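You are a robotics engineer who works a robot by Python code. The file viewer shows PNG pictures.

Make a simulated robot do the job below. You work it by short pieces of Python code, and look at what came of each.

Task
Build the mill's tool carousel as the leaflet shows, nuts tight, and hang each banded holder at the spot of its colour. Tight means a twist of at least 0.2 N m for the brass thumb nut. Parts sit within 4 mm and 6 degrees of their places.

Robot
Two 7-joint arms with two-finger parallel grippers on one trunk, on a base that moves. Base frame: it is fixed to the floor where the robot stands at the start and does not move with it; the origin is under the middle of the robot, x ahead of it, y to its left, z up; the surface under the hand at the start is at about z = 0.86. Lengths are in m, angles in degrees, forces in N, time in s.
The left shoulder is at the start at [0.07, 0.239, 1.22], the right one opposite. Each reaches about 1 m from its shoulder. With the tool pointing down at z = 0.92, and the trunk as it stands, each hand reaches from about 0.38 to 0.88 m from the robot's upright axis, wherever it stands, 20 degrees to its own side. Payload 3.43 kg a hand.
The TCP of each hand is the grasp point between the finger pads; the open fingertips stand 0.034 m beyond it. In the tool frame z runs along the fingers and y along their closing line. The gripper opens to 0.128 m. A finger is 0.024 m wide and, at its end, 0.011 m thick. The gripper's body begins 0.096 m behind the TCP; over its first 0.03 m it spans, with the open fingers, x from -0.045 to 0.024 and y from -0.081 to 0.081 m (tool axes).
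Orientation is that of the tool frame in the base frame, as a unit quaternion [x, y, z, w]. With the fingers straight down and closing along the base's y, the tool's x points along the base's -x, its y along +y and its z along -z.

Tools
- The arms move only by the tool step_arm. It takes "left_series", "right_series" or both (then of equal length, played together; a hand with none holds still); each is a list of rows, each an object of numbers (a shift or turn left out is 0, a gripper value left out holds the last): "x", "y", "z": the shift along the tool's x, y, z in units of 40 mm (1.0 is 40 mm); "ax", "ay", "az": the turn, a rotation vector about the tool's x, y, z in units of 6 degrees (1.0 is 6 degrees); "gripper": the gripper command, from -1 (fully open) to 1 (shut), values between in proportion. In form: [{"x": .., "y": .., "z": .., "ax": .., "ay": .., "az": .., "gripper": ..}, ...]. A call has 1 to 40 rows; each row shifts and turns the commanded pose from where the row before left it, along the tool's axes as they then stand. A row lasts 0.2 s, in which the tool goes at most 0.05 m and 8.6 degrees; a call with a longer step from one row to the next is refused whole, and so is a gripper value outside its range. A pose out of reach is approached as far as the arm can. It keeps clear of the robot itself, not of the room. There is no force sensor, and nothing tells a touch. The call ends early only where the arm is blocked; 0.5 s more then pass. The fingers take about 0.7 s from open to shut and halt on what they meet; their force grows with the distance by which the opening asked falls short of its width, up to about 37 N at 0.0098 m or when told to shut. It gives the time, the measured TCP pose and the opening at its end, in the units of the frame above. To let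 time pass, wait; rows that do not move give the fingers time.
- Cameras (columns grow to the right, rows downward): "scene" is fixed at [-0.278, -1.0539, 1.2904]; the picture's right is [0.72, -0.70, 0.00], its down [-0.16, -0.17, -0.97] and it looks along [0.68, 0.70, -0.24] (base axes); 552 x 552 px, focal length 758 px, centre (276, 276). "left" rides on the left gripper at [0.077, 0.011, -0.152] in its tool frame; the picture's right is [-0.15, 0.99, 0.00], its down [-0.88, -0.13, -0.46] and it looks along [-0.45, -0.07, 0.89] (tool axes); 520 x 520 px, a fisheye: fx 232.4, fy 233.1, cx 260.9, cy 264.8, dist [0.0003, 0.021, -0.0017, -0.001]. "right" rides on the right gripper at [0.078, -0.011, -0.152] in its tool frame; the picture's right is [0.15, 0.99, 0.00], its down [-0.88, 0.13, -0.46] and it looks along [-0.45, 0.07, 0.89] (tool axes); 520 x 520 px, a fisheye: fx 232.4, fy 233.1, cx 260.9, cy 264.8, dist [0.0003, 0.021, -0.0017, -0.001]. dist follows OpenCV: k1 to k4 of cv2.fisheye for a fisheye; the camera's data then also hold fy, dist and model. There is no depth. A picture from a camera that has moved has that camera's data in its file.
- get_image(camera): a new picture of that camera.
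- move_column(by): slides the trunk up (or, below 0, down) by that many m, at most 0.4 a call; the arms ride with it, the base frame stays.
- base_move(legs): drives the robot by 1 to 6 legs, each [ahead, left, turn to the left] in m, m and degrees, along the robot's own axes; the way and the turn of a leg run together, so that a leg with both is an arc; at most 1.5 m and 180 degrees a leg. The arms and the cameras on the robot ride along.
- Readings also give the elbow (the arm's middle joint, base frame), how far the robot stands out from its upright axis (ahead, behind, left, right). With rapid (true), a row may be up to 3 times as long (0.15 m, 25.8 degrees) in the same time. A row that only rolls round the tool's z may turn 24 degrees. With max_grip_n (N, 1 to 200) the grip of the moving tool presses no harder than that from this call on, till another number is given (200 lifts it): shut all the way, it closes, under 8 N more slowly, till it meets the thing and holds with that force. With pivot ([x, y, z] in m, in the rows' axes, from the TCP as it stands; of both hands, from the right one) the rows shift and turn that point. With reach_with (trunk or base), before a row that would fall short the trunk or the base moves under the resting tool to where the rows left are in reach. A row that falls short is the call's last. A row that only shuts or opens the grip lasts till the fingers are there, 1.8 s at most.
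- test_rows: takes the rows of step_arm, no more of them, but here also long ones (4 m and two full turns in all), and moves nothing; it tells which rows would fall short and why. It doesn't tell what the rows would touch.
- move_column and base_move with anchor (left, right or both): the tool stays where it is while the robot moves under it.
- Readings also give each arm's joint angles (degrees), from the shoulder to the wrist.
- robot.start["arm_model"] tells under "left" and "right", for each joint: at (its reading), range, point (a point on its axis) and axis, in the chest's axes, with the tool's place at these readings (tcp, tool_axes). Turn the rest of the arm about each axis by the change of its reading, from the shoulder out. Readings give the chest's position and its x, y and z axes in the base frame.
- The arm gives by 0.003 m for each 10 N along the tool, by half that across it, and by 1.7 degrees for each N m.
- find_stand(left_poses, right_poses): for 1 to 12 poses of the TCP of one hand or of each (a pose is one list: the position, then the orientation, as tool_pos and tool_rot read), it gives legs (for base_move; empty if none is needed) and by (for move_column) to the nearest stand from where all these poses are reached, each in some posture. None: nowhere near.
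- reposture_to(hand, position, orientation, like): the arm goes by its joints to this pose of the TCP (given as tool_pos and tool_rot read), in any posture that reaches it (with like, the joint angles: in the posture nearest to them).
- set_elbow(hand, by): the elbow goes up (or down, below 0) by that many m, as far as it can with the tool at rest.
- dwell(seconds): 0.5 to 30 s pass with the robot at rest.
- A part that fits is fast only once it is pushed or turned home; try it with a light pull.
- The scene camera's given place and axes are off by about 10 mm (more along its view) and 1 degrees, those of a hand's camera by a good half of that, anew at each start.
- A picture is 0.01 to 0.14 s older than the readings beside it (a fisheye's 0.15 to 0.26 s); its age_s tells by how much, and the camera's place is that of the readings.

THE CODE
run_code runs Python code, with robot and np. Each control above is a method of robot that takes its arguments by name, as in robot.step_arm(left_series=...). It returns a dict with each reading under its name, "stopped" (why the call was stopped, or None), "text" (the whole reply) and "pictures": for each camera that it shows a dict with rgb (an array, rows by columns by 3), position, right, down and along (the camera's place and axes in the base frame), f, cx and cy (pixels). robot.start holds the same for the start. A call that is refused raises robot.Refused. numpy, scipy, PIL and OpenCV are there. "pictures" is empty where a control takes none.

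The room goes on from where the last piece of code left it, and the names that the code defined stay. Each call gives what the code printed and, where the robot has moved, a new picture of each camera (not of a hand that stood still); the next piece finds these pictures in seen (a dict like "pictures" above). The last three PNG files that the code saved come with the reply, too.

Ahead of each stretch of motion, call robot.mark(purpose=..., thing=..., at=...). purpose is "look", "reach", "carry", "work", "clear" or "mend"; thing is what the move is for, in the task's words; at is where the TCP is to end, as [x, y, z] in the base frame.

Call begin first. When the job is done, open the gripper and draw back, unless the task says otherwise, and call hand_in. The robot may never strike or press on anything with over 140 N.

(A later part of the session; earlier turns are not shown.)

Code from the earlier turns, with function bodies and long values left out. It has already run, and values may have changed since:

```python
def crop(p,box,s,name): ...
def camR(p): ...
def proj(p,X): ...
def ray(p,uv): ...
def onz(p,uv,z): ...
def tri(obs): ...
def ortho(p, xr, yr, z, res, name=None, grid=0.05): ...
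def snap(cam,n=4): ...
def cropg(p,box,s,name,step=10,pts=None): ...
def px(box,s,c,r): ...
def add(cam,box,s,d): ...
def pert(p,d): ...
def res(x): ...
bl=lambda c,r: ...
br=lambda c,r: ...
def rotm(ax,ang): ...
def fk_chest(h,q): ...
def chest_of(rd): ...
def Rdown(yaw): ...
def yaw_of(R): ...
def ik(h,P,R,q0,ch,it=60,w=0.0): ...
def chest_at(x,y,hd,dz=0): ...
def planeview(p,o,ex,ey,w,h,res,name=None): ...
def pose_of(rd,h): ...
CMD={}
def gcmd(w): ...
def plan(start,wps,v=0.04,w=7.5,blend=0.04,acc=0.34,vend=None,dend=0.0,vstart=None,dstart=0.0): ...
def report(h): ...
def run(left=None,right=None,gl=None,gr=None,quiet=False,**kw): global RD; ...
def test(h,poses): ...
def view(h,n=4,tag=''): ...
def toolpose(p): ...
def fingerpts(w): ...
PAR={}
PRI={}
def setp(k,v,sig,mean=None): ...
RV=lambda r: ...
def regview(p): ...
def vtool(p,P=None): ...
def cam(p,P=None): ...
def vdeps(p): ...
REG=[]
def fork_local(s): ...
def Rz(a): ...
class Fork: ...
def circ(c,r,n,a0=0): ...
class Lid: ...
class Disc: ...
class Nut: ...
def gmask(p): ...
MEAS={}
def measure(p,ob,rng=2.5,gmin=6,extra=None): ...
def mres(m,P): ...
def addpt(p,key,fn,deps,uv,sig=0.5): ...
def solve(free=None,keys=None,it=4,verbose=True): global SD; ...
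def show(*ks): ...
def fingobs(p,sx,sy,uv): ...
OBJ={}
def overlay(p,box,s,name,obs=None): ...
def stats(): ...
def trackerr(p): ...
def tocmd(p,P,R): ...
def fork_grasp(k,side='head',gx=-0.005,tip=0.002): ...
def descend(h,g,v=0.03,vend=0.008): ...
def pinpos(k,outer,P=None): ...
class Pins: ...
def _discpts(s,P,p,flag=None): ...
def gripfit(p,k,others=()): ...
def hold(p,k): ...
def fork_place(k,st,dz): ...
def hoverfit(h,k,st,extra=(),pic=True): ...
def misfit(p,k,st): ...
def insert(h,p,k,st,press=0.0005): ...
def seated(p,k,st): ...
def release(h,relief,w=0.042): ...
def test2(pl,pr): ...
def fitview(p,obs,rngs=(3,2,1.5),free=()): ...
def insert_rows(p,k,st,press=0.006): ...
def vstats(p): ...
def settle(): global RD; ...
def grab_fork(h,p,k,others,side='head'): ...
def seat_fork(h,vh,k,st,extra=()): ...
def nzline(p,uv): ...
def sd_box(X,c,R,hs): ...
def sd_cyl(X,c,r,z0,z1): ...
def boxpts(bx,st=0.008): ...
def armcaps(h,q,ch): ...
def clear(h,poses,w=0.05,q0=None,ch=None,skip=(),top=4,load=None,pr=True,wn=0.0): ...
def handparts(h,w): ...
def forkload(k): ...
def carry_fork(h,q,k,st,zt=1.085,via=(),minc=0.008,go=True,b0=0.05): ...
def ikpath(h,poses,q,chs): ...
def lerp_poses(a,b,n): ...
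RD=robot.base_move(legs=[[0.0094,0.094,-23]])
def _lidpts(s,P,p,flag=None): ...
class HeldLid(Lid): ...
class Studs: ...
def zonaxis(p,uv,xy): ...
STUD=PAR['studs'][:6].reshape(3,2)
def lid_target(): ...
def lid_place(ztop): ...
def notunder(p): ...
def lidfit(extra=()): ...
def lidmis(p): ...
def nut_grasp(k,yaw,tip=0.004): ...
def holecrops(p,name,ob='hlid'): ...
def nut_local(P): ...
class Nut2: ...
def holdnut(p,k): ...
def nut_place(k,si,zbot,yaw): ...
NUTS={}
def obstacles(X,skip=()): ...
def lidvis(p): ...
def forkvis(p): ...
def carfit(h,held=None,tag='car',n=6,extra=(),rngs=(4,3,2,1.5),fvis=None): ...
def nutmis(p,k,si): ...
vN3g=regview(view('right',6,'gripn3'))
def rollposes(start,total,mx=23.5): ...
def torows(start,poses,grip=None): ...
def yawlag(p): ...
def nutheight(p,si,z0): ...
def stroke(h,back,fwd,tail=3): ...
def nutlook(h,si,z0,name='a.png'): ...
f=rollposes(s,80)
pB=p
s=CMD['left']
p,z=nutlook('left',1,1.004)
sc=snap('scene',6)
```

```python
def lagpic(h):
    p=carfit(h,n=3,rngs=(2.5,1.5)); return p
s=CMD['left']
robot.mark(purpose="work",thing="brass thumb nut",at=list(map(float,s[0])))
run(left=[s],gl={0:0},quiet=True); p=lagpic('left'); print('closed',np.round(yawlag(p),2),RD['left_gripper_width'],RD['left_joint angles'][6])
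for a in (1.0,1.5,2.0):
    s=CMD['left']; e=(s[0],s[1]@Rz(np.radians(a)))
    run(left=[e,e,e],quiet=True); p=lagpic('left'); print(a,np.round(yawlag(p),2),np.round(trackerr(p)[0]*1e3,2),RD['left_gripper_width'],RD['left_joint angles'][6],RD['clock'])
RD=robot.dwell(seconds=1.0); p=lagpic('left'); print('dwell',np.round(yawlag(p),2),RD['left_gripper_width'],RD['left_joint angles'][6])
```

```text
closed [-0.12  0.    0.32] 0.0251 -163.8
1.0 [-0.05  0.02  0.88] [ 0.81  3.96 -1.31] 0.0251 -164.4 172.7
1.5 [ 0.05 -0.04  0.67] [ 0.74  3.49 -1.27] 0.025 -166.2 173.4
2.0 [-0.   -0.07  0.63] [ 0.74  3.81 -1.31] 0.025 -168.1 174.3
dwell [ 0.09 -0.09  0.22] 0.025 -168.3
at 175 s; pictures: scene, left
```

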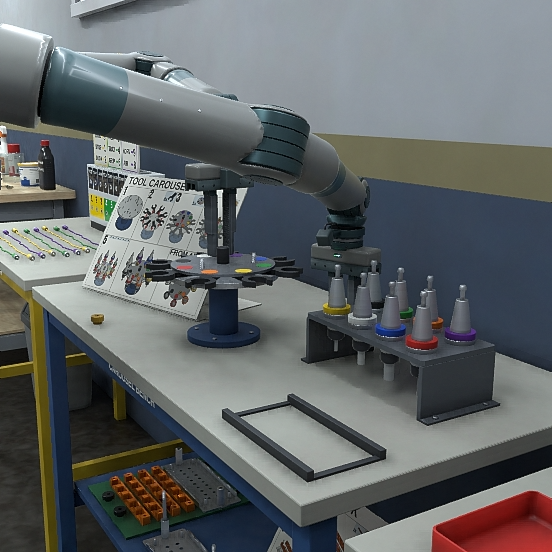

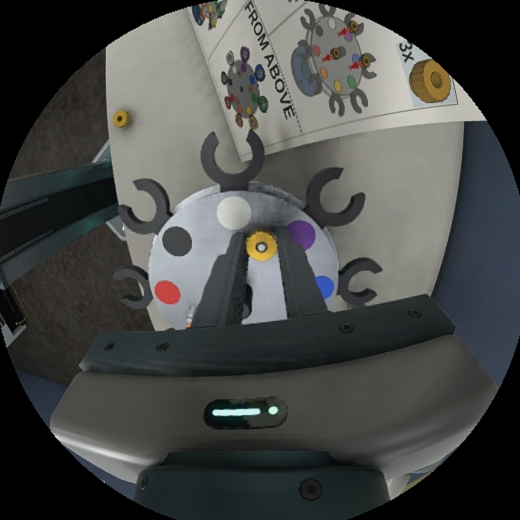

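```python
NUTS[1]=True
s=CMD['left']
pl=[s]+plan(s,[([s[0][0],s[0][1],1.10],Rdown(-90)),([0.665,0.38,1.12],Rdown(-35)),([0.61,0.55,1.12],Rdown(-10))],blend=[0.03,0.08],vstart=0.015,dstart=0.01); gl={0:0.044}
clear('left',pl[4:],w=0.044,top=3)
g=tocmd(vN3g,*nut_place('n3',2,1.0245,42)); s=CMD['right']
pr=[s]*3+plan(s,[([s[0][0],s[0][1],1.10],s[1]),([g[0][0],g[0][1],1.10],g[1]),g],blend=[0.06,0.03],vstart=0.015,dstart=0.005,vend=0.008,dend=0.003)
nutload=lambda k:np.vstack([PAR['h'+k][:3]+circ([0,0,z],0.0125,12)[0] for z in (0,0.016)])
_,_,b=clear('right',pr[3:],w=0.025,top=4,skip=('studs',),load=nutload('n3'))
t=test2(pl,pr); print(t,len(pl),len(pr))
if t.startswith('every') and b[0][1][0]>0.01:
    robot.mark(purpose="carry",thing="brass thumb nut",at=list(map(float,g[0])))
    run(left=pl,right=pr+[pr[-1]]*2,gl=gl)
    vn=carfit('right','hn3'); nutmis(vn,'n3',2); vstats(vn); overlay(vn,(100,70,420,340),4,'a.png'); overlay(vn,(235,225,300,290),10,'b.png')
```

```text
ik err 0.0000 q [ 107.  107. -101.  138.  -90.   97. -135.] [(('finger', 'nut1'), 52, 0), (('finger', 'studs'), 53, 0), (('finger', 'leaflet'), 65, 2)]
ik err 0.0001 q [  89.   14.  -96.   96.  -92.   83. -163.] [(('load', 'lid'), 19, 13), (('finger', 'knob'), 20, 13), (('finger', 'lid'), 25, 13), (('body', 'fork5'), 28, 0)]
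every row is in reach 18 17
rows 19 clock 180.2
left pos [0.6086 0.554  1.1183] yaw -10.0 err mm [-1.4  4.  -1.7] deg [-0.33  0.14  0.02] w 0.0439 q [107.4, 107.6, -100.3, 137.9, -88.7, 97.8, -136.3] elb [0.3822, 0.8061, 1.3062]
right pos [ 0.6844 -0.0168  1.0628] yaw 41.7 err mm [0.9 0.9 0.2] deg [-0.18  0.27 -0.06] w 0.0247 q [89.0, 14.0, -95.0, 95.7, -91.3, 84.7, -162.9] elb [0.48, -0.2877, 1.3296]
nut bottom-stud [-0.18 -0.06] zbot 1.0241 tilt [ 0.4  -0.22] held [-1.46  0.23 23.9 ] trk [0.3  0.01 1.39]
[('lidp', 73, 0.39), ('p0', 38, 0.11), ('p7', 50, 0.11), ('p2', 19, 0.22), ('p1', 41, 0.18), ('p4', 19, 0.13), ('p3', 22, 0.31), ('p6', 52, 0.11), ('p5', 51, 0.26), ('hn3', 22, 0.2)]
at 180 s; pictures: scene, right, left, a.png, b.png
```

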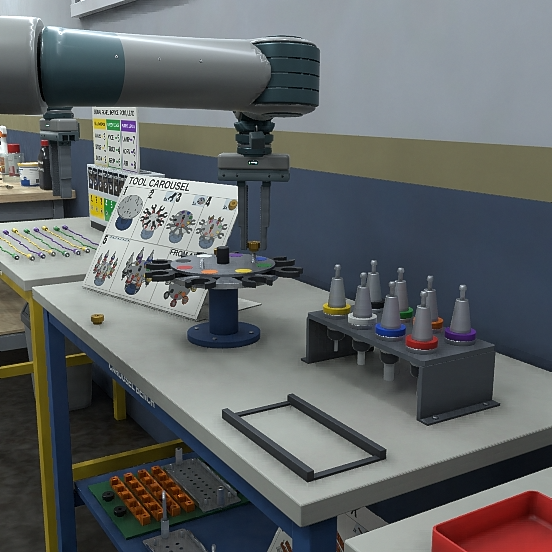

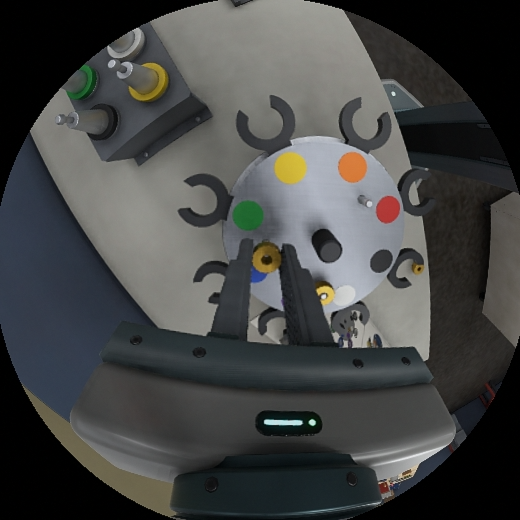

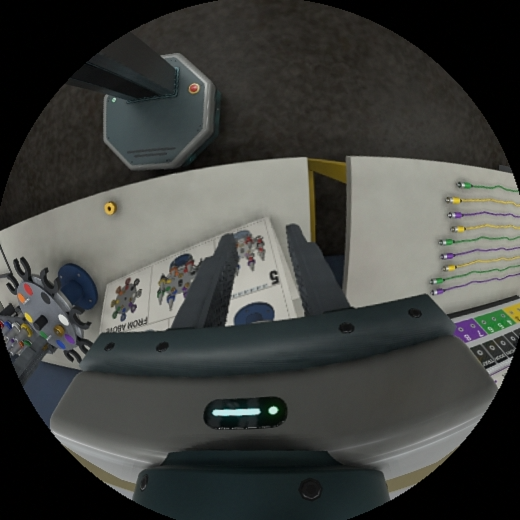

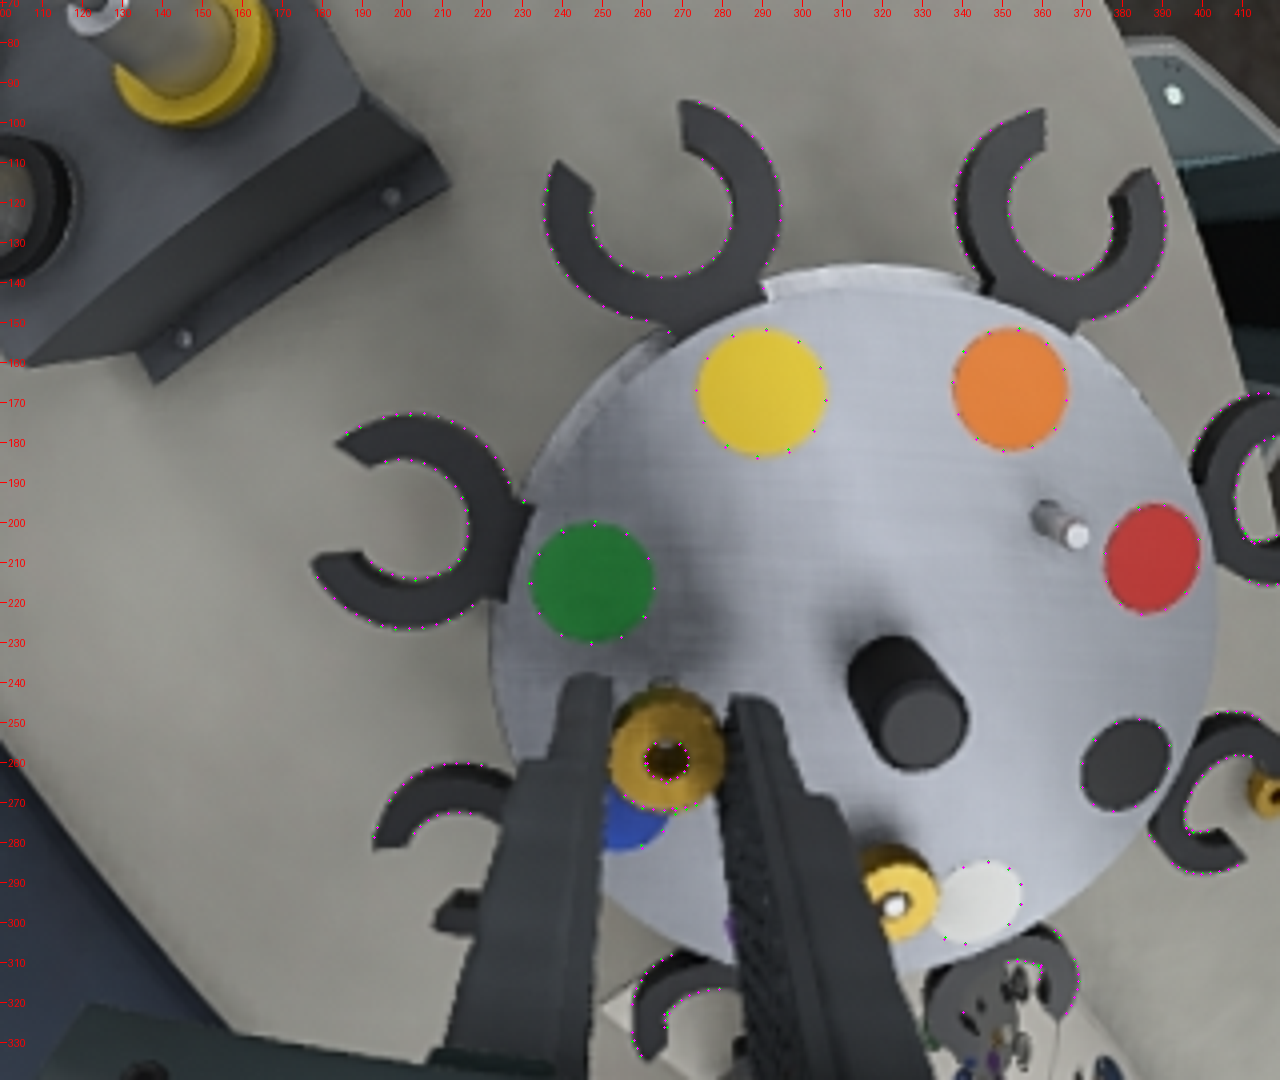

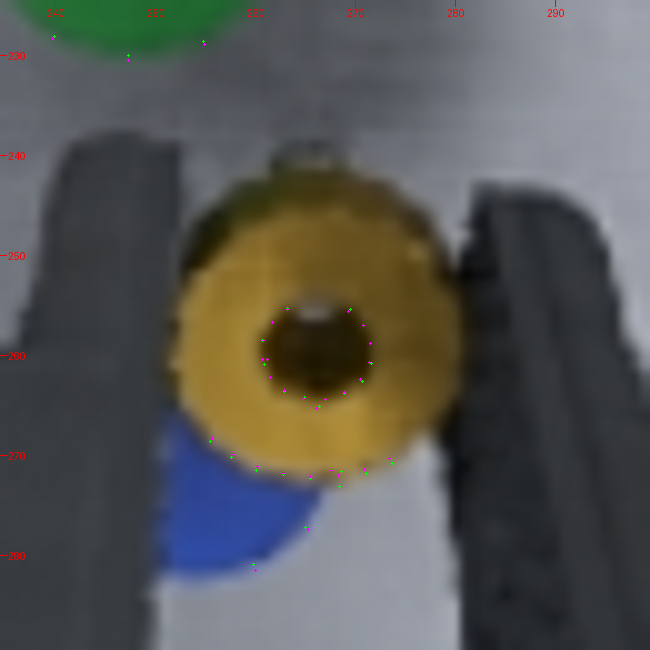

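```python
for k in list(MEAS):
    if k[1]=='lidp' and k[0]!=vn['id'] and int(k[0][1:])<int(pB['id'][1:]): MEAS.pop(k)
PRI['lidp'][1][:]=[0.001,0.001,0.0004,0.01]
solve(free=[vn['id'],'lidp',pB['id']]+[q['id'] for q in REG[-7:]],it=2); show('lidp'); nutmis(vn,'n3',2); vstats(vn)
def set_nut(h,vn,k,si,yaw):
    g1=tocmd(vn,*nut_place(k,si,1.0230,yaw)); g2=tocmd(vn,*nut_place(k,si,1.0045,yaw))
    ps=[g1]+[(g1[0]+(g2[0]-g1[0])*t,g2[1]) for t in (0.08,0.2,0.36,0.55,0.72,0.87,1,1,1)]
    robot.mark(purpose="carry",thing="brass thumb nut",at=list(map(float,g2[0]+[0,0,0.0035])))
    run(**{h:ps}); p=carfit(h); nutmis(p,k,si); cropg(p,(230,220,300,290),8,'a.png'); return p
vn1=set_nut('right',vn,'n3',2,42)
def rollabout(start,off,total):
    c=start[0]+start[1]@off
    return [(c-R@off,R) for _,R in rollposes(start,total)]
off=np.r_[PAR['hn3'][:2],0]; print(test('right',rollabout(CMD['right'],off,326)))
```

```text
lidp [0.6374 0.0179 1.003  2.9115] +- [0.     0.     0.0001 0.0004]
nut bottom-stud [-0.22 -0.05] zbot 1.0241 tilt [ 0.39 -0.21] held [-1.46  0.23 23.9 ] trk [0.25 0.03 1.35]
[('lidp', 73, 0.32), ('p0', 38, 0.09), ('p7', 50, 0.11), ('p2', 19, 0.15), ('p1', 41, 0.13), ('p4', 19, 0.11), ('p3', 22, 0.33), ('p6', 52, 0.12), ('p5', 51, 0.22), ('hn3', 22, 0.2)]
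rows 10 clock 182.3
right pos [ 0.6849 -0.016   1.047 ] yaw 41.8 err mm [1.2 1.4 3.9] deg [-0.11  0.02 -0.21] w 0.0246 q [87.7, 13.7, -96.0, 95.5, -93.1, 83.7, -162.6] elb [0.4813, -0.2861, 1.3214]
nut bottom-stud [0.11 0.42] zbot 1.0072 tilt [0.02 0.21] held [-1.46  0.23 23.9 ] trk [0.16 0.54 4.  ]
every row is in reach
at 182 s; pictures: scene, right, a.png
```

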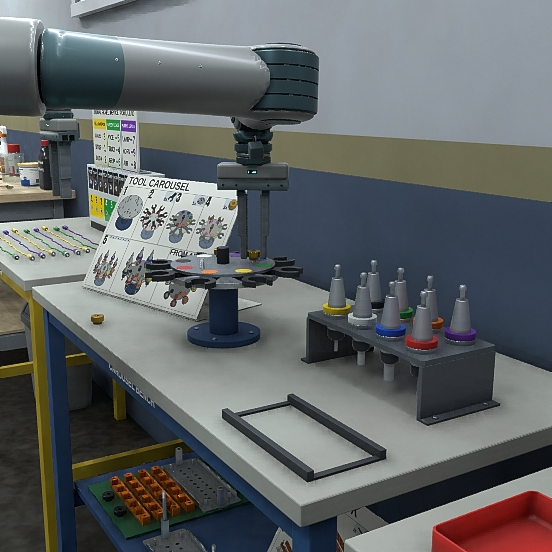

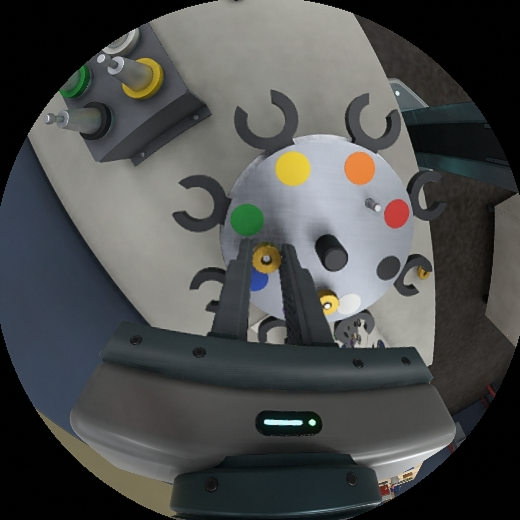

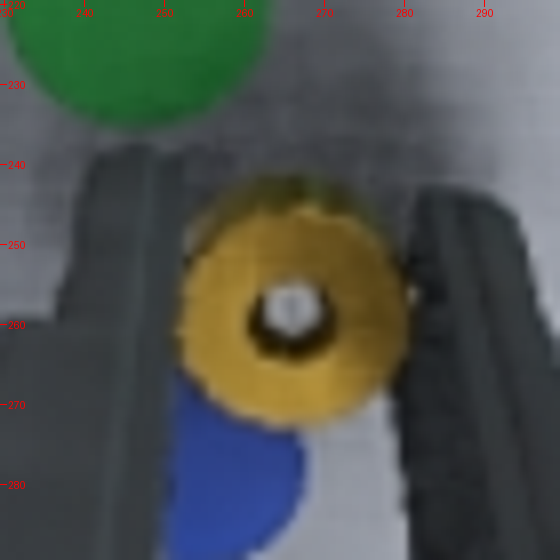

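```python
def first_stroke(h,k,total=326):
    off=np.r_[PAR['h'+k][:2],0]; ps=rollabout(CMD[h],off,total); ps=ps+[ps[-1]]*3
    robot.mark(purpose="work",thing="brass thumb nut",at=list(map(float,ps[-1][0])))
    try: run(**{h:ps})
    except robot.Refused as e:
        print('refused',e); run(**{h:ps},rapid=True)
    p=carfit(h,'h'+k); return p,off
vn2,off=first_stroke('right','n3'); nutmis(vn2,'n3',2); print(yawlag(vn2),nutheight(vn1,2,1.007),nutheight(vn2,2,1.006)); cropg(vn2,(230,220,300,290),8,'a.png')
```

```text
rows 18 clock 186.0
right pos [ 0.6847 -0.0175  1.0465] yaw 76.2 err mm [0.2 0.3 3.4] deg [-0.16  0.09  0.15] w 0.024 q [78.9, 13.7, -84.8, 95.1, -100.6, 93.5, 161.5] elb [0.474, -0.2828, 1.2689]
nut bottom-stud [-0.32 -0.06] zbot 1.0058 tilt [0.22 0.31] held [-1.66  0.17 23.9 ] trk [-0.18 -0.13  2.6 ]
[-0.06375536  0.08618845  0.23649474] 1.0089313974615846 1.0077851429485476
at 186 s; pictures: scene, right, a.png
```

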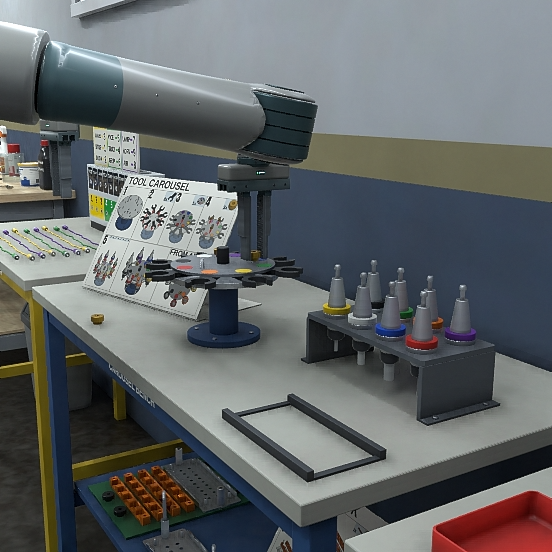

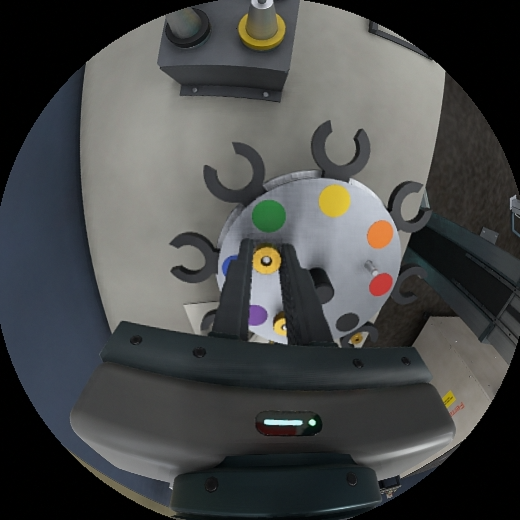

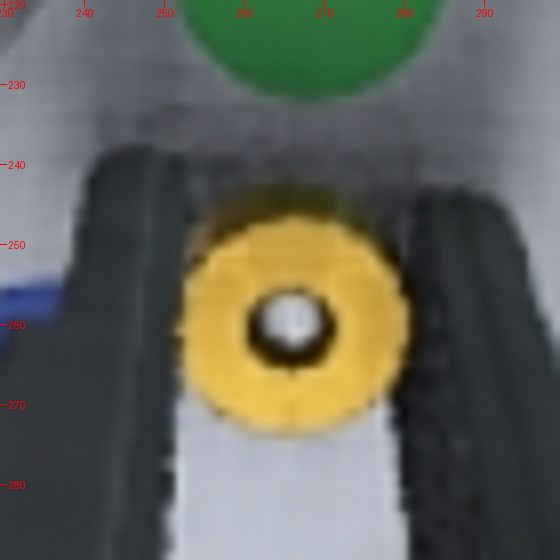

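```python
def stroke(h,back,fwd,tail=3,centre=None):
    s=CMD[h]; b=rollposes(s,-back)
    if centre is not None: b=[(s[0]+(centre-s[0])*min(1,(i+1)/8),R) for i,(_,R) in enumerate(b)]
    e=b[-1]; f=rollposes(e,fwd)
    ps=[s]+b+[e,e]+f+[f[-1]]*tail; gd={0:0.037,len(b)+2:0}
    robot.mark(purpose="work",thing="brass thumb nut",at=list(map(float,e[0])))
    run(**{h:ps,'g'+h[0]:gd},quiet=True)
    print('q',RD[h+'_joint angles'],'w',RD[h+'_gripper_width'],'clock',RD['clock'],'elb',RD[h+'_elbow'])
centre=np.r_[STUD[2]-[0.0001,0.0001],1.0087+0.034-0.0013]; print(centre-CMD['right'][0])
z=1.0078
for i in range(3):
    stroke('right',324,324,centre=centre if i==0 else None); p,z=nutlook('right',2,z-0.0011,'abc'[i]+'.png')
    if RD['stopped']: break
```

```text
[ 0.00019383  0.00137443 -0.00165861]
q [79.5, 13.5, -85.5, 95.1, -100.1, 92.9, 161.9] w 0.0237 clock 194.1 elb [0.4761, -0.2839, 1.2709]
nut bottom 1.0067 tips 1.0079 axis off [0.06 0.42] trk [0.18 0.51 0.51] lag [ 0.02  0.09 -0.01]
q [79.9, 13.5, -86.0, 95.1, -99.8, 92.5, 162.3] w 0.0237 clock 202.2 elb [0.4764, -0.283, 1.2726]
nut bottom 1.0059 tips 1.0076 axis off [0.17 0.81] trk [0.25 0.95 0.22] lag [-0.09  0.02  0.09]
q [79.6, 13.6, -85.9, 95.2, -100.1, 92.4, 161.9] w 0.0237 clock 210.9 elb [0.4764, -0.283, 1.2726]
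nut bottom 1.0053 tips 1.0078 axis off [0.21 1.05] trk [0.25 1.17 0.36] lag [-0.04 -0.05  0.13]
at 211 s; pictures: scene, right, a.png, b.png, c.png
```

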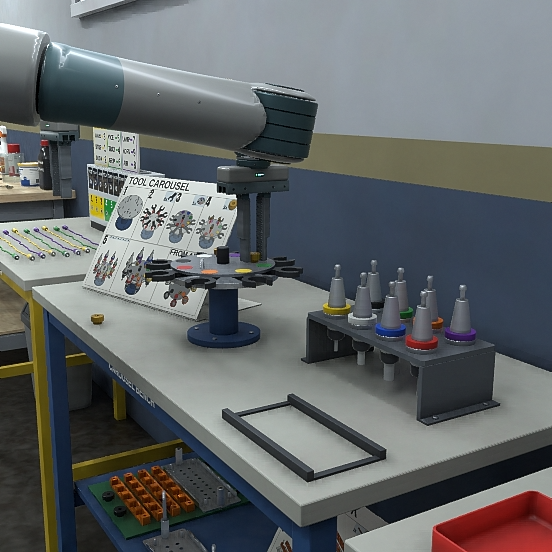

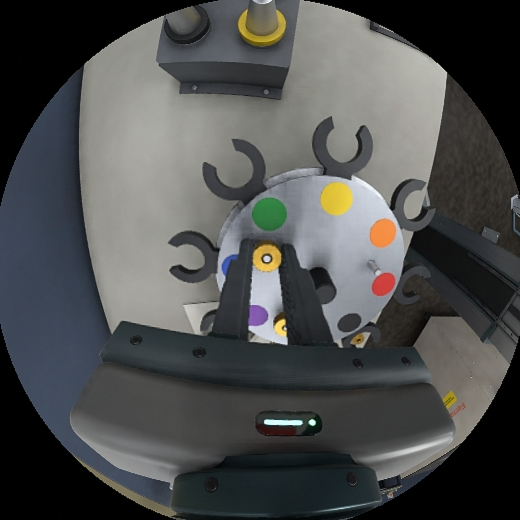

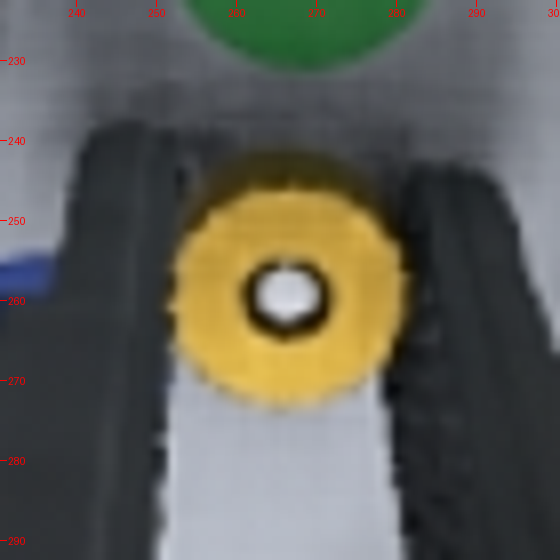

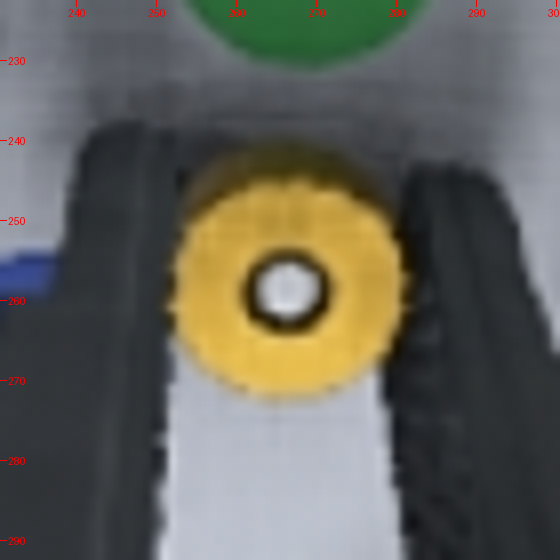

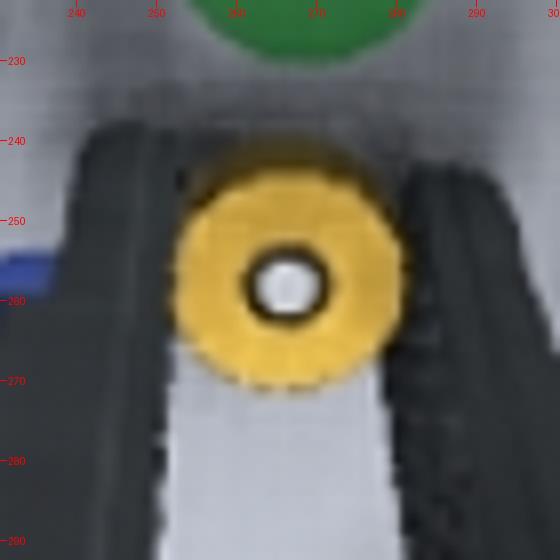

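```python
stroke('right',270,270,tail=3); p,z=nutlook('right',2,1.0045)
```

```text
q [79.3, 13.6, -85.7, 95.0, -100.3, 92.6, 161.4] w 0.0243 clock 218.2 elb [0.4764, -0.283, 1.2726]
nut bottom 1.0041 tips 1.0092 axis off [0.07 0.53] trk [0.16 0.65 1.8 ] lag [-0.05  0.04  0.47]
at 218 s; pictures: scene, a.png
```

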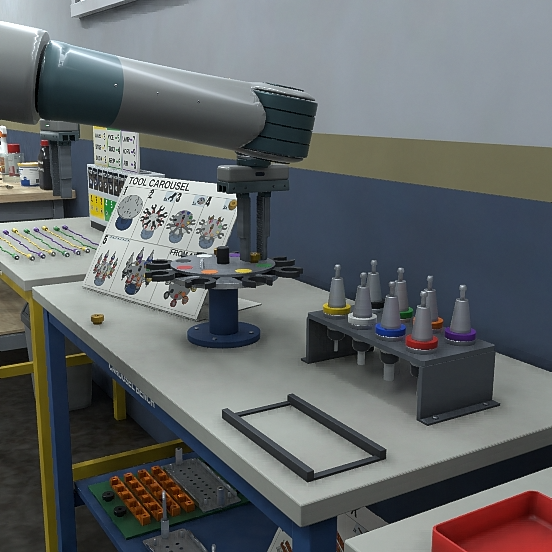

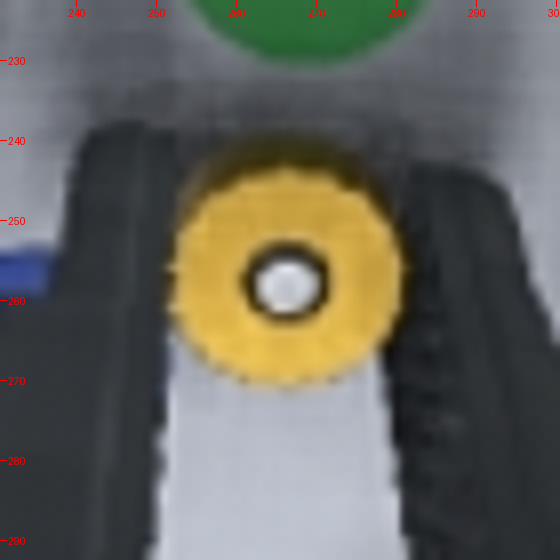

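```python
NUTS[2]=True
s=CMD['right']; gN1=nut_grasp('n1',-62)
pr=[s]+plan(s,[([s[0][0],s[0][1],1.10],Rdown(-280)),([0.60,0.125,1.105],Rdown(-180)),([0.515,0.255,1.08],Rdown(-80)),(gN1[0]+[0,0,0.053],gN1[1])],w=15,blend=[0.025,0.05,0.06],vstart=0.015,dstart=0.01,vend=0.015)
_,_,b=clear('right',pr[3:]+[gN1],w=0.046,top=4); t=test('right',pr+[gN1]); print(t,len(pr))
if t.startswith('every') and b[0][1][0]>0.01:
    robot.mark(purpose="reach",thing="brass thumb nut",at=list(map(float,gN1[0])))
    run(right=pr+[pr[-1]]*3,gr={0:0.046},rapid=True)
    vN1=regview(view('right',6,'pren1')); fitview(vN1,['n1'],(4,3,2,1.5)); show(vN1['id']); overlay(vN1,(220,190,320,280),8,'a.png')
```

```text
ik err 0.0001 q [  71.  -16. -110.  100. -111.   79.  -20.] [(('finger', 'knob'), 24, 0), (('finger', 'nut2'), 37, 0), (('finger', 'studs'), 38, 0), (('finger', 'nut1'), 48, 2)]
every row is in reach 22
rows 25 clock 224.3
right pos [0.5133 0.2648 0.9487] yaw -62.0 err mm [ 1.8  1.5 -0.3] deg [-0.35  0.08 -0.01] w 0.0463 q [76.2, -16.4, -105.8, 103.3, -105.8, 82.1, -18.2] elb [0.5344, -0.0682, 1.2447]
v77 [-0.0002 -0.0014  0.0002 -0.0009  0.0003  0.    ] +- [0.0002 0.0002 0.0005 0.0019 0.0019 0.002 ]
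at 224 s; pictures: scene, right, a.png
```

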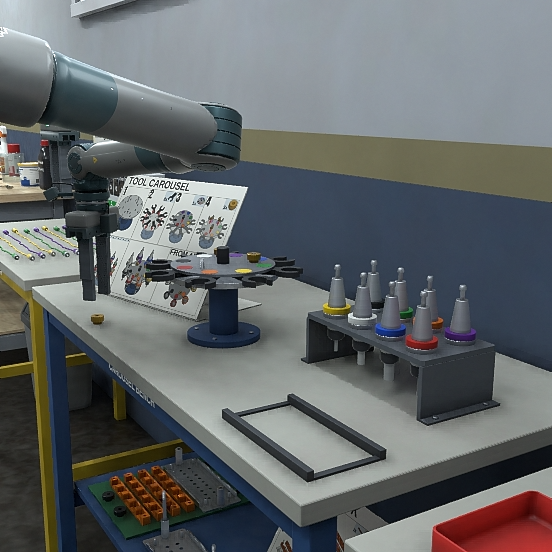

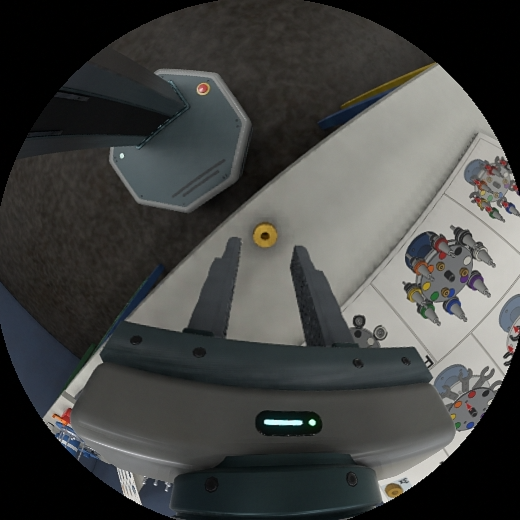

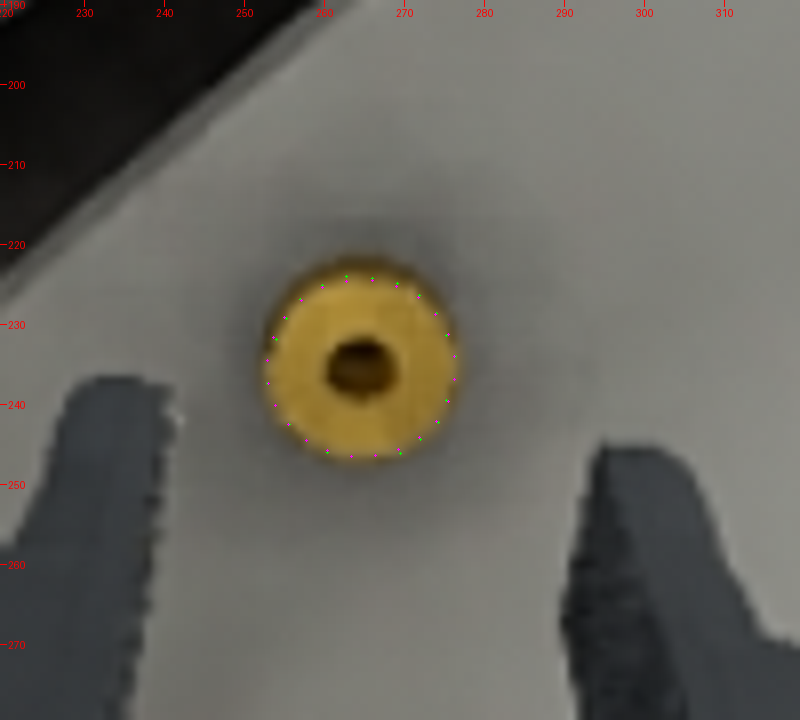

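```python
gN=tocmd(vN1,*nut_grasp('n1',-62,0.0045)); pr=descend('right',gN); n=len(pr)
robot.mark(purpose="reach",thing="brass thumb nut",at=list(map(float,gN[0])))
run(right=pr+[pr[-1]],gr={n:0})
vN1g=regview(view('right',6,'gripn1')); holdnut(vN1g,'n1')
assert 0.022<RD['right_gripper_width']<0.027
g=tocmd(vN1g,*nut_place('n1',0,1.0250,57)); s=CMD['right']
pr=plan(s,[([s[0][0]+0.005,s[0][1]-0.01,1.10],Rdown(-25)),([g[0][0],g[0][1],1.10],g[1]),g],blend=[0.07,0.03],vstart=0.015,dstart=0.005,vend=0.008,dend=0.003,w=8)
_,_,b=clear('right',pr,w=0.025,top=4,skip=('studs',),load=nutload('n1')); t=test('right',pr); print(t)
if t.startswith('every') and b[0][1][0]>0.01:
    robot.mark(purpose="carry",thing="brass thumb nut",at=list(map(float,g[0])))
    run(right=pr+[pr[-1]]*2)
    vn=carfit('right','hn1'); nutmis(vn,'n1',0); vstats(vn); overlay(vn,(100,70,420,340),4,'a.png'); overlay(vn,(235,225,300,290),10,'b.png')
```

```text
rows 6 clock 226.2
right pos [0.5109 0.2644 0.8961] yaw -62.0 err mm [ 1.1  0.6 -1.3] deg [-0.46 -0.11  0.02] w 0.0247 q [71.9, -16.5, -110.8, 100.0, -110.6, 78.5, -19.1] elb [0.5275, -0.0646, 1.2118]
hn1 [-1.99  0.05 22.32] [0.22 0.1  0.39]
[('hn1', 24, 0.5)]
ik err 0.0001 q [  89.   18.  -97.  116.  -94.   84. -162.] [(('finger', 'knob'), 22, 18), (('load', 'lid'), 23, 18), (('finger', 'lid'), 27, 18), (('load', 'knob'), 34, 17)]
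every row is in reach
rows 21 clock 230.4
right pos [0.5801 0.0074 1.0651] yaw 56.6 err mm [1.6 1.  0.9] deg [-0.24 -0.02 -0.4 ] w 0.0247 q [88.2, 17.9, -94.2, 116.7, -93.7, 86.2, -160.7] elb [0.464, -0.3108, 1.3262]
nut bottom-stud [ 0.25 -0.1 ] zbot 1.0273 tilt [-0.03 -0.09] held [-2.04  0.13 22.19] trk [1.23 0.11 1.24]
[('lidp', 64, 0.36), ('p0', 50, 0.17), ('p7', 51, 0.16), ('p4', 44, 0.11), ('p6', 52, 0.18), ('p5', 50, 0.22), ('hn1', 22, 0.24)]
at 230 s; pictures: scene, right, a.png, b.png
```

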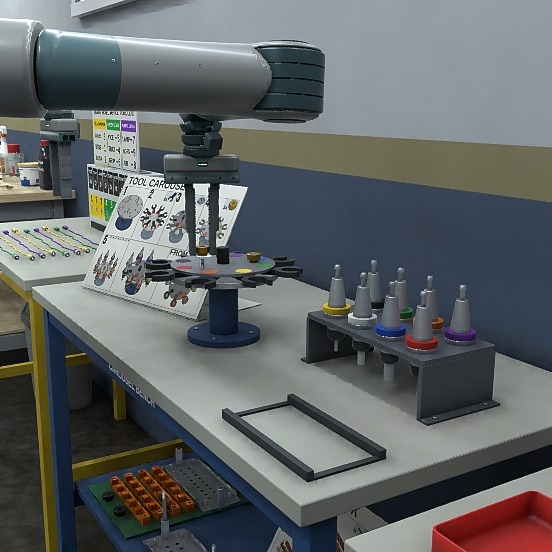

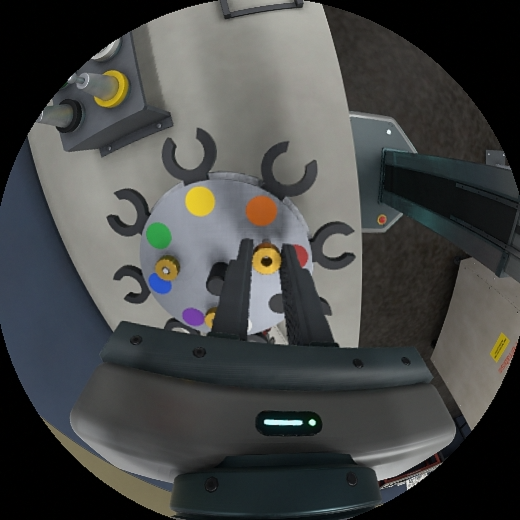

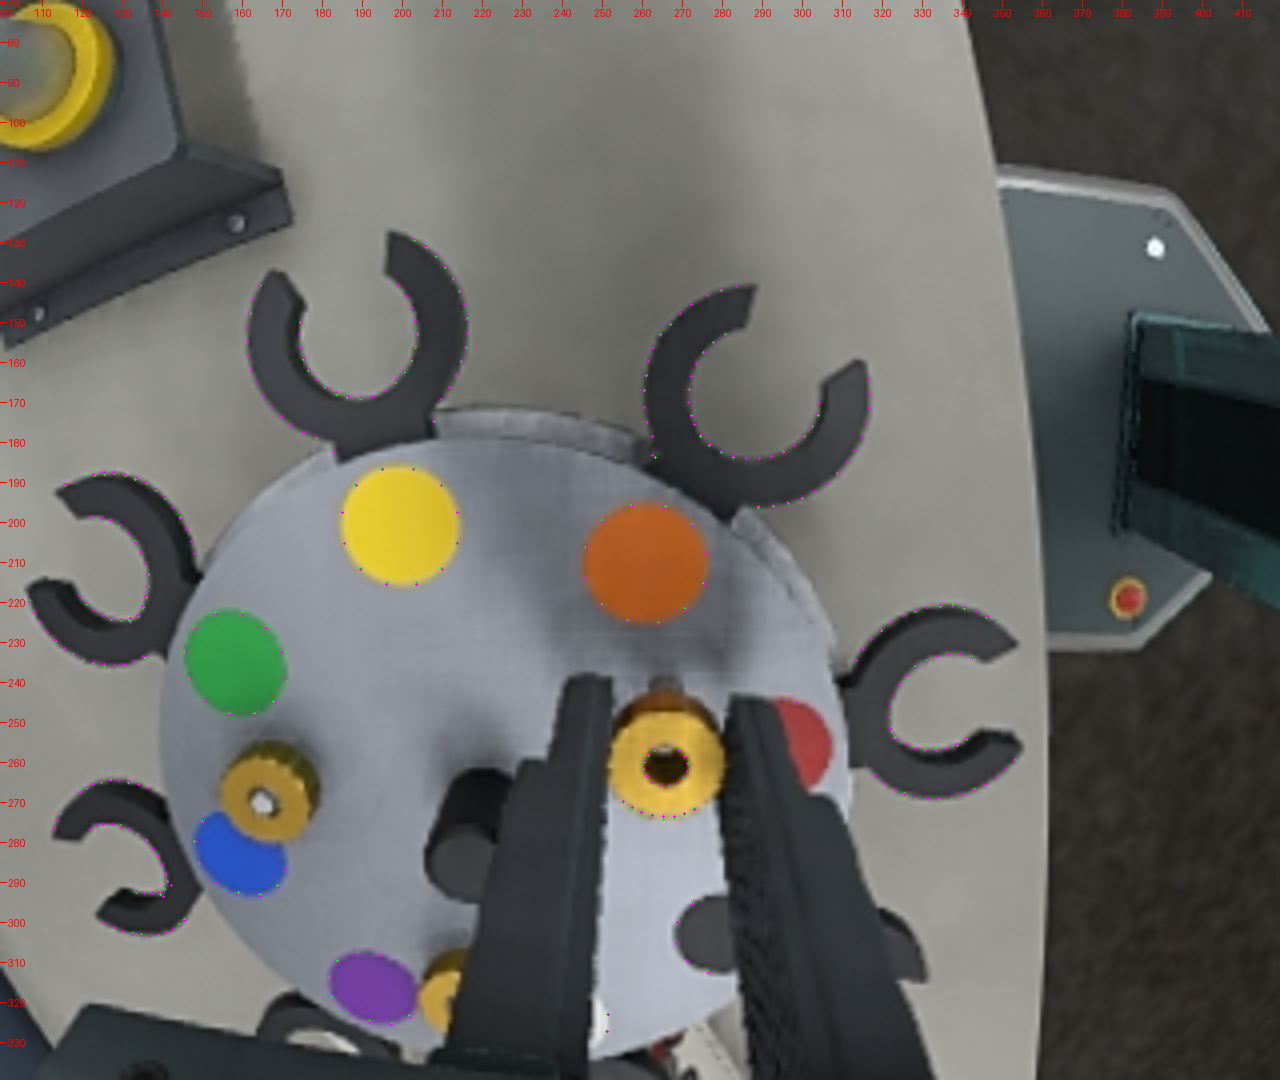

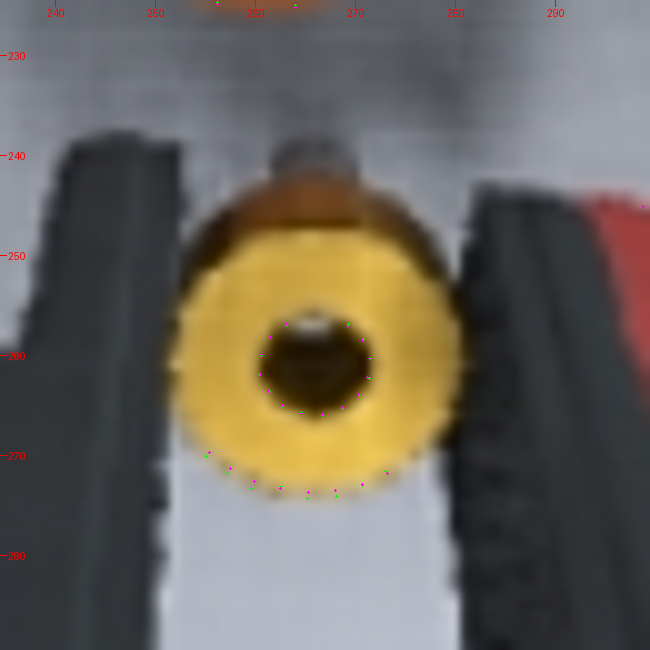

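```python
vn1=set_nut('right',vn,'n1',0,57)
o,R=OBJ['hn1'].frame(PAR,vn1)
assert 1.006<o[2]-0.016<1.010
vn2,off=first_stroke('right','n1',324); nutmis(vn2,'n1',0); print(yawlag(vn2),nutheight(vn1,0,1.008),nutheight(vn2,0,1.007)); cropg(vn2,(230,220,300,290),8,'b.png')
```

```text
rows 10 clock 232.5
right pos [0.5798 0.0083 1.0464] yaw 57.2 err mm [1.5 1.6 4.9] deg [ 0.03 -0.01  0.  ] w 0.0243 q [86.5, 17.7, -95.4, 116.2, -96.0, 85.3, -161.3] elb [0.4632, -0.3087, 1.3118]
nut bottom-stud [0.05 0.37] zbot 1.0079 tilt [-0.12 -0.07] held [-2.04  0.13 22.19] trk [1.24 0.31 4.61]
rows 18 clock 236.2
right pos [0.5811 0.0075 1.044 ] yaw 93.7 err mm [1.6 1.1 2.5] deg [-0.15  0.07  0.5 ] w 0.024 q [73.5, 17.1, -80.6, 115.8, -102.5, 100.7, 159.6] elb [0.4507, -0.3002, 1.2269]
nut bottom-stud [-0.19  0.1 ] zbot 1.0065 tilt [-0.12  0.13] held [-2.21  0.09 22.06] trk [1.02 0.03 3.09]
[-0.23919268  0.00849511  0.56488613] 1.0086448504077523 1.0077954238060445
at 236 s; pictures: scene, right, a.png, b.png
```

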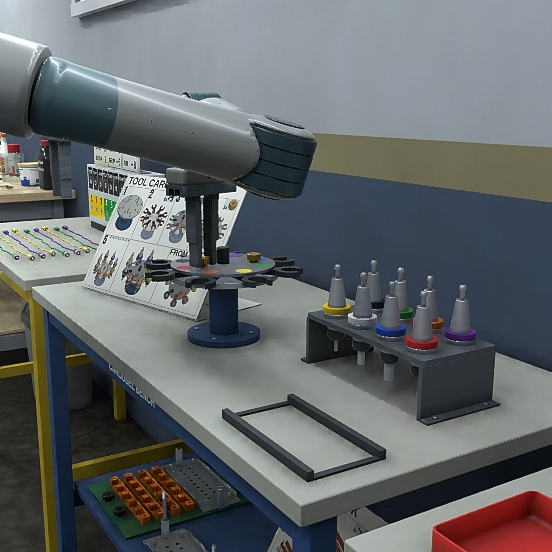

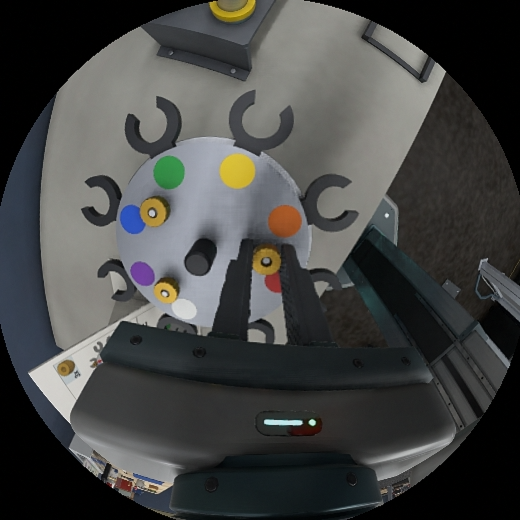

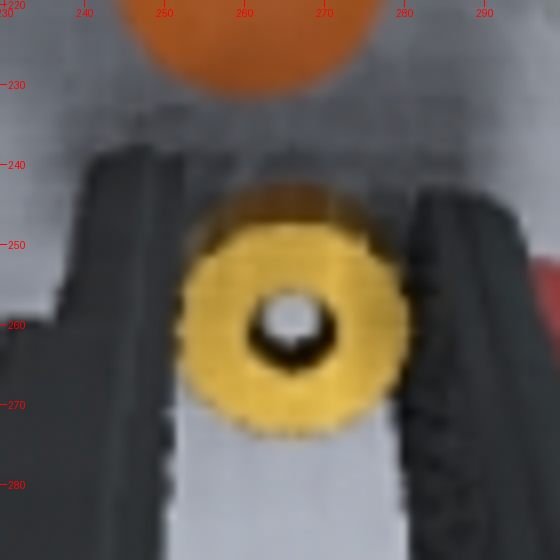

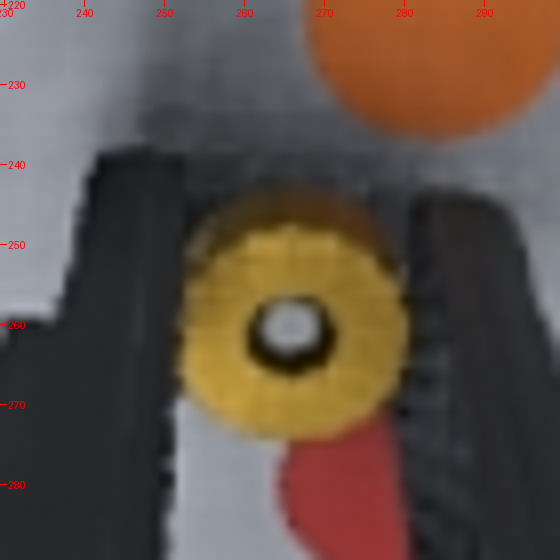

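```python
centre=np.r_[STUD[0]-[0.0010,0.0002],1.0087+0.034-0.0013]; print(centre-CMD['right'][0])
z=1.0078
for i in range(3):
    stroke('right',324,324,centre=centre if i==0 else None); p,z=nutlook('right',0,z-0.0011,'abc'[i]+'.png')
    if RD['stopped'] or RD['right_elbow'][2]<1.17: break
```

```text
[ 5.56768036e-06  1.89270688e-03 -5.39834100e-05]
q [73.7, 17.0, -81.2, 115.9, -102.4, 100.0, 160.3] w 0.024 clock 244.3 elb [0.4549, -0.3019, 1.2242]
nut bottom 1.0067 tips 1.0072 axis off [-0.14  0.22] trk [ 0.92  0.36 -0.19] lag [-0.11  0.09  0.22]
q [73.6, 17.0, -81.1, 116.0, -102.6, 100.2, 160.4] w 0.024 clock 252.4 elb [0.4554, -0.3019, 1.226]
nut bottom 1.0060 tips 1.0069 axis off [-0.1  -0.33] trk [ 0.91 -0.12 -0.47] lag [-0.24 -0.    0.19]
q [74.2, 17.2, -82.0, 116.0, -102.3, 99.1, 160.5] w 0.0239 clock 260.5 elb [0.4535, -0.3042, 1.2326]
nut bottom 1.0050 tips 1.0065 axis off [-0.11  0.25] trk [ 0.88  0.34 -0.91] lag [-0.02 -0.04  0.18]
at 261 s; pictures: scene, right, a.png, b.png, c.png
```

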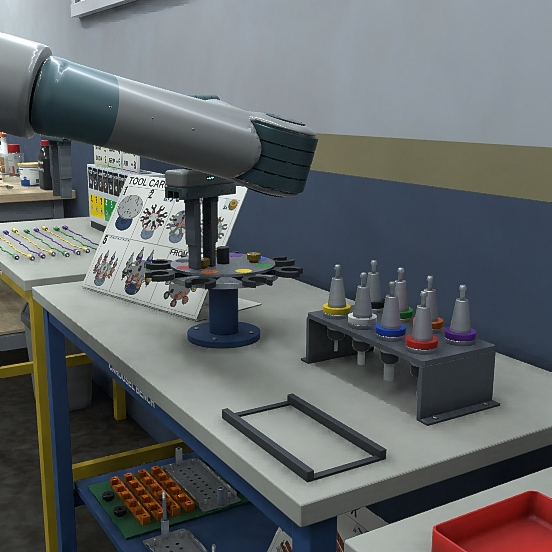

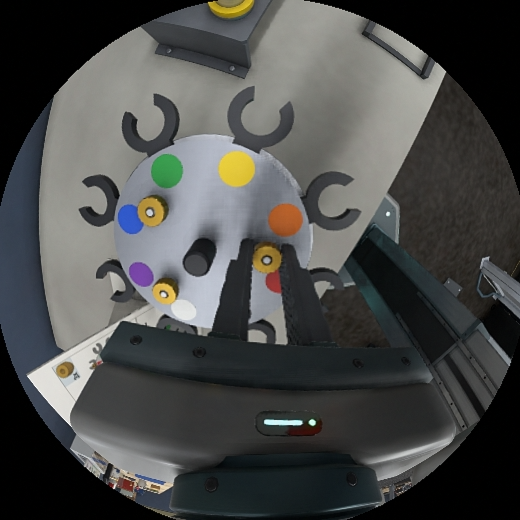

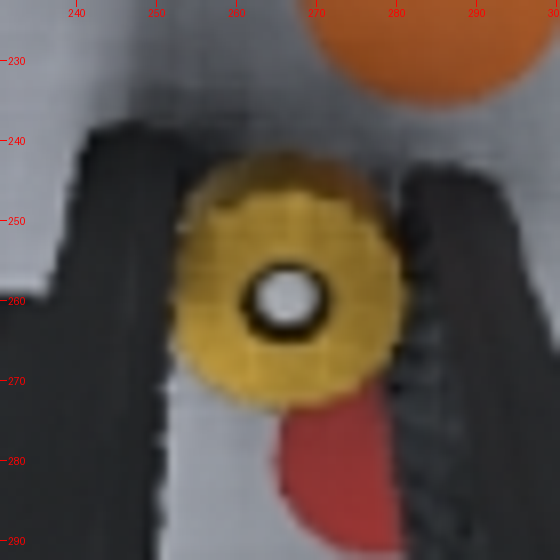

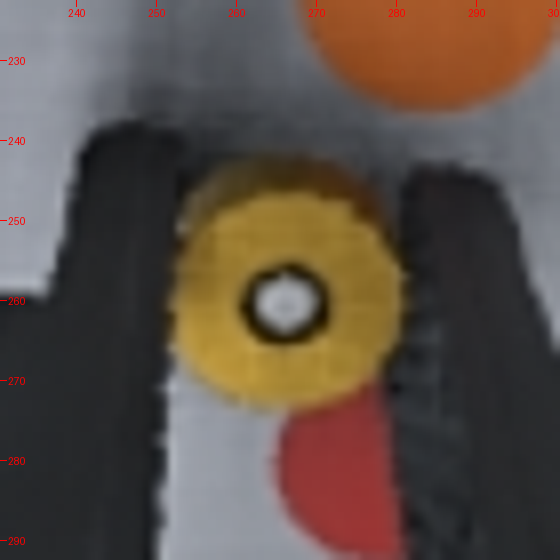

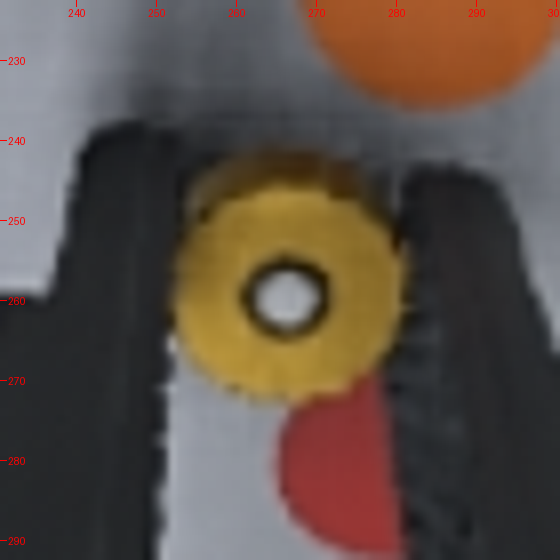

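```python
stroke('right',280,280,tail=3,centre=CMD['right'][0]+[0,0,0.0007]); p,z=nutlook('right',0,1.0045); pN=p
sc=snap('scene',6); cropg(sc,(165,225,285,285),10,'b.png')
```

```text
q [74.6, 17.1, -82.1, 115.9, -102.1, 99.3, 160.5] w 0.0246 clock 268.2 elb [0.454, -0.3029, 1.2341]
nut bottom 1.0043 tips 1.0089 axis off [-0.07 -0.65] trk [ 0.95 -0.35  0.83] lag [-0.43  0.03  0.24]
at 268 s; pictures: scene, a.png, b.png
```

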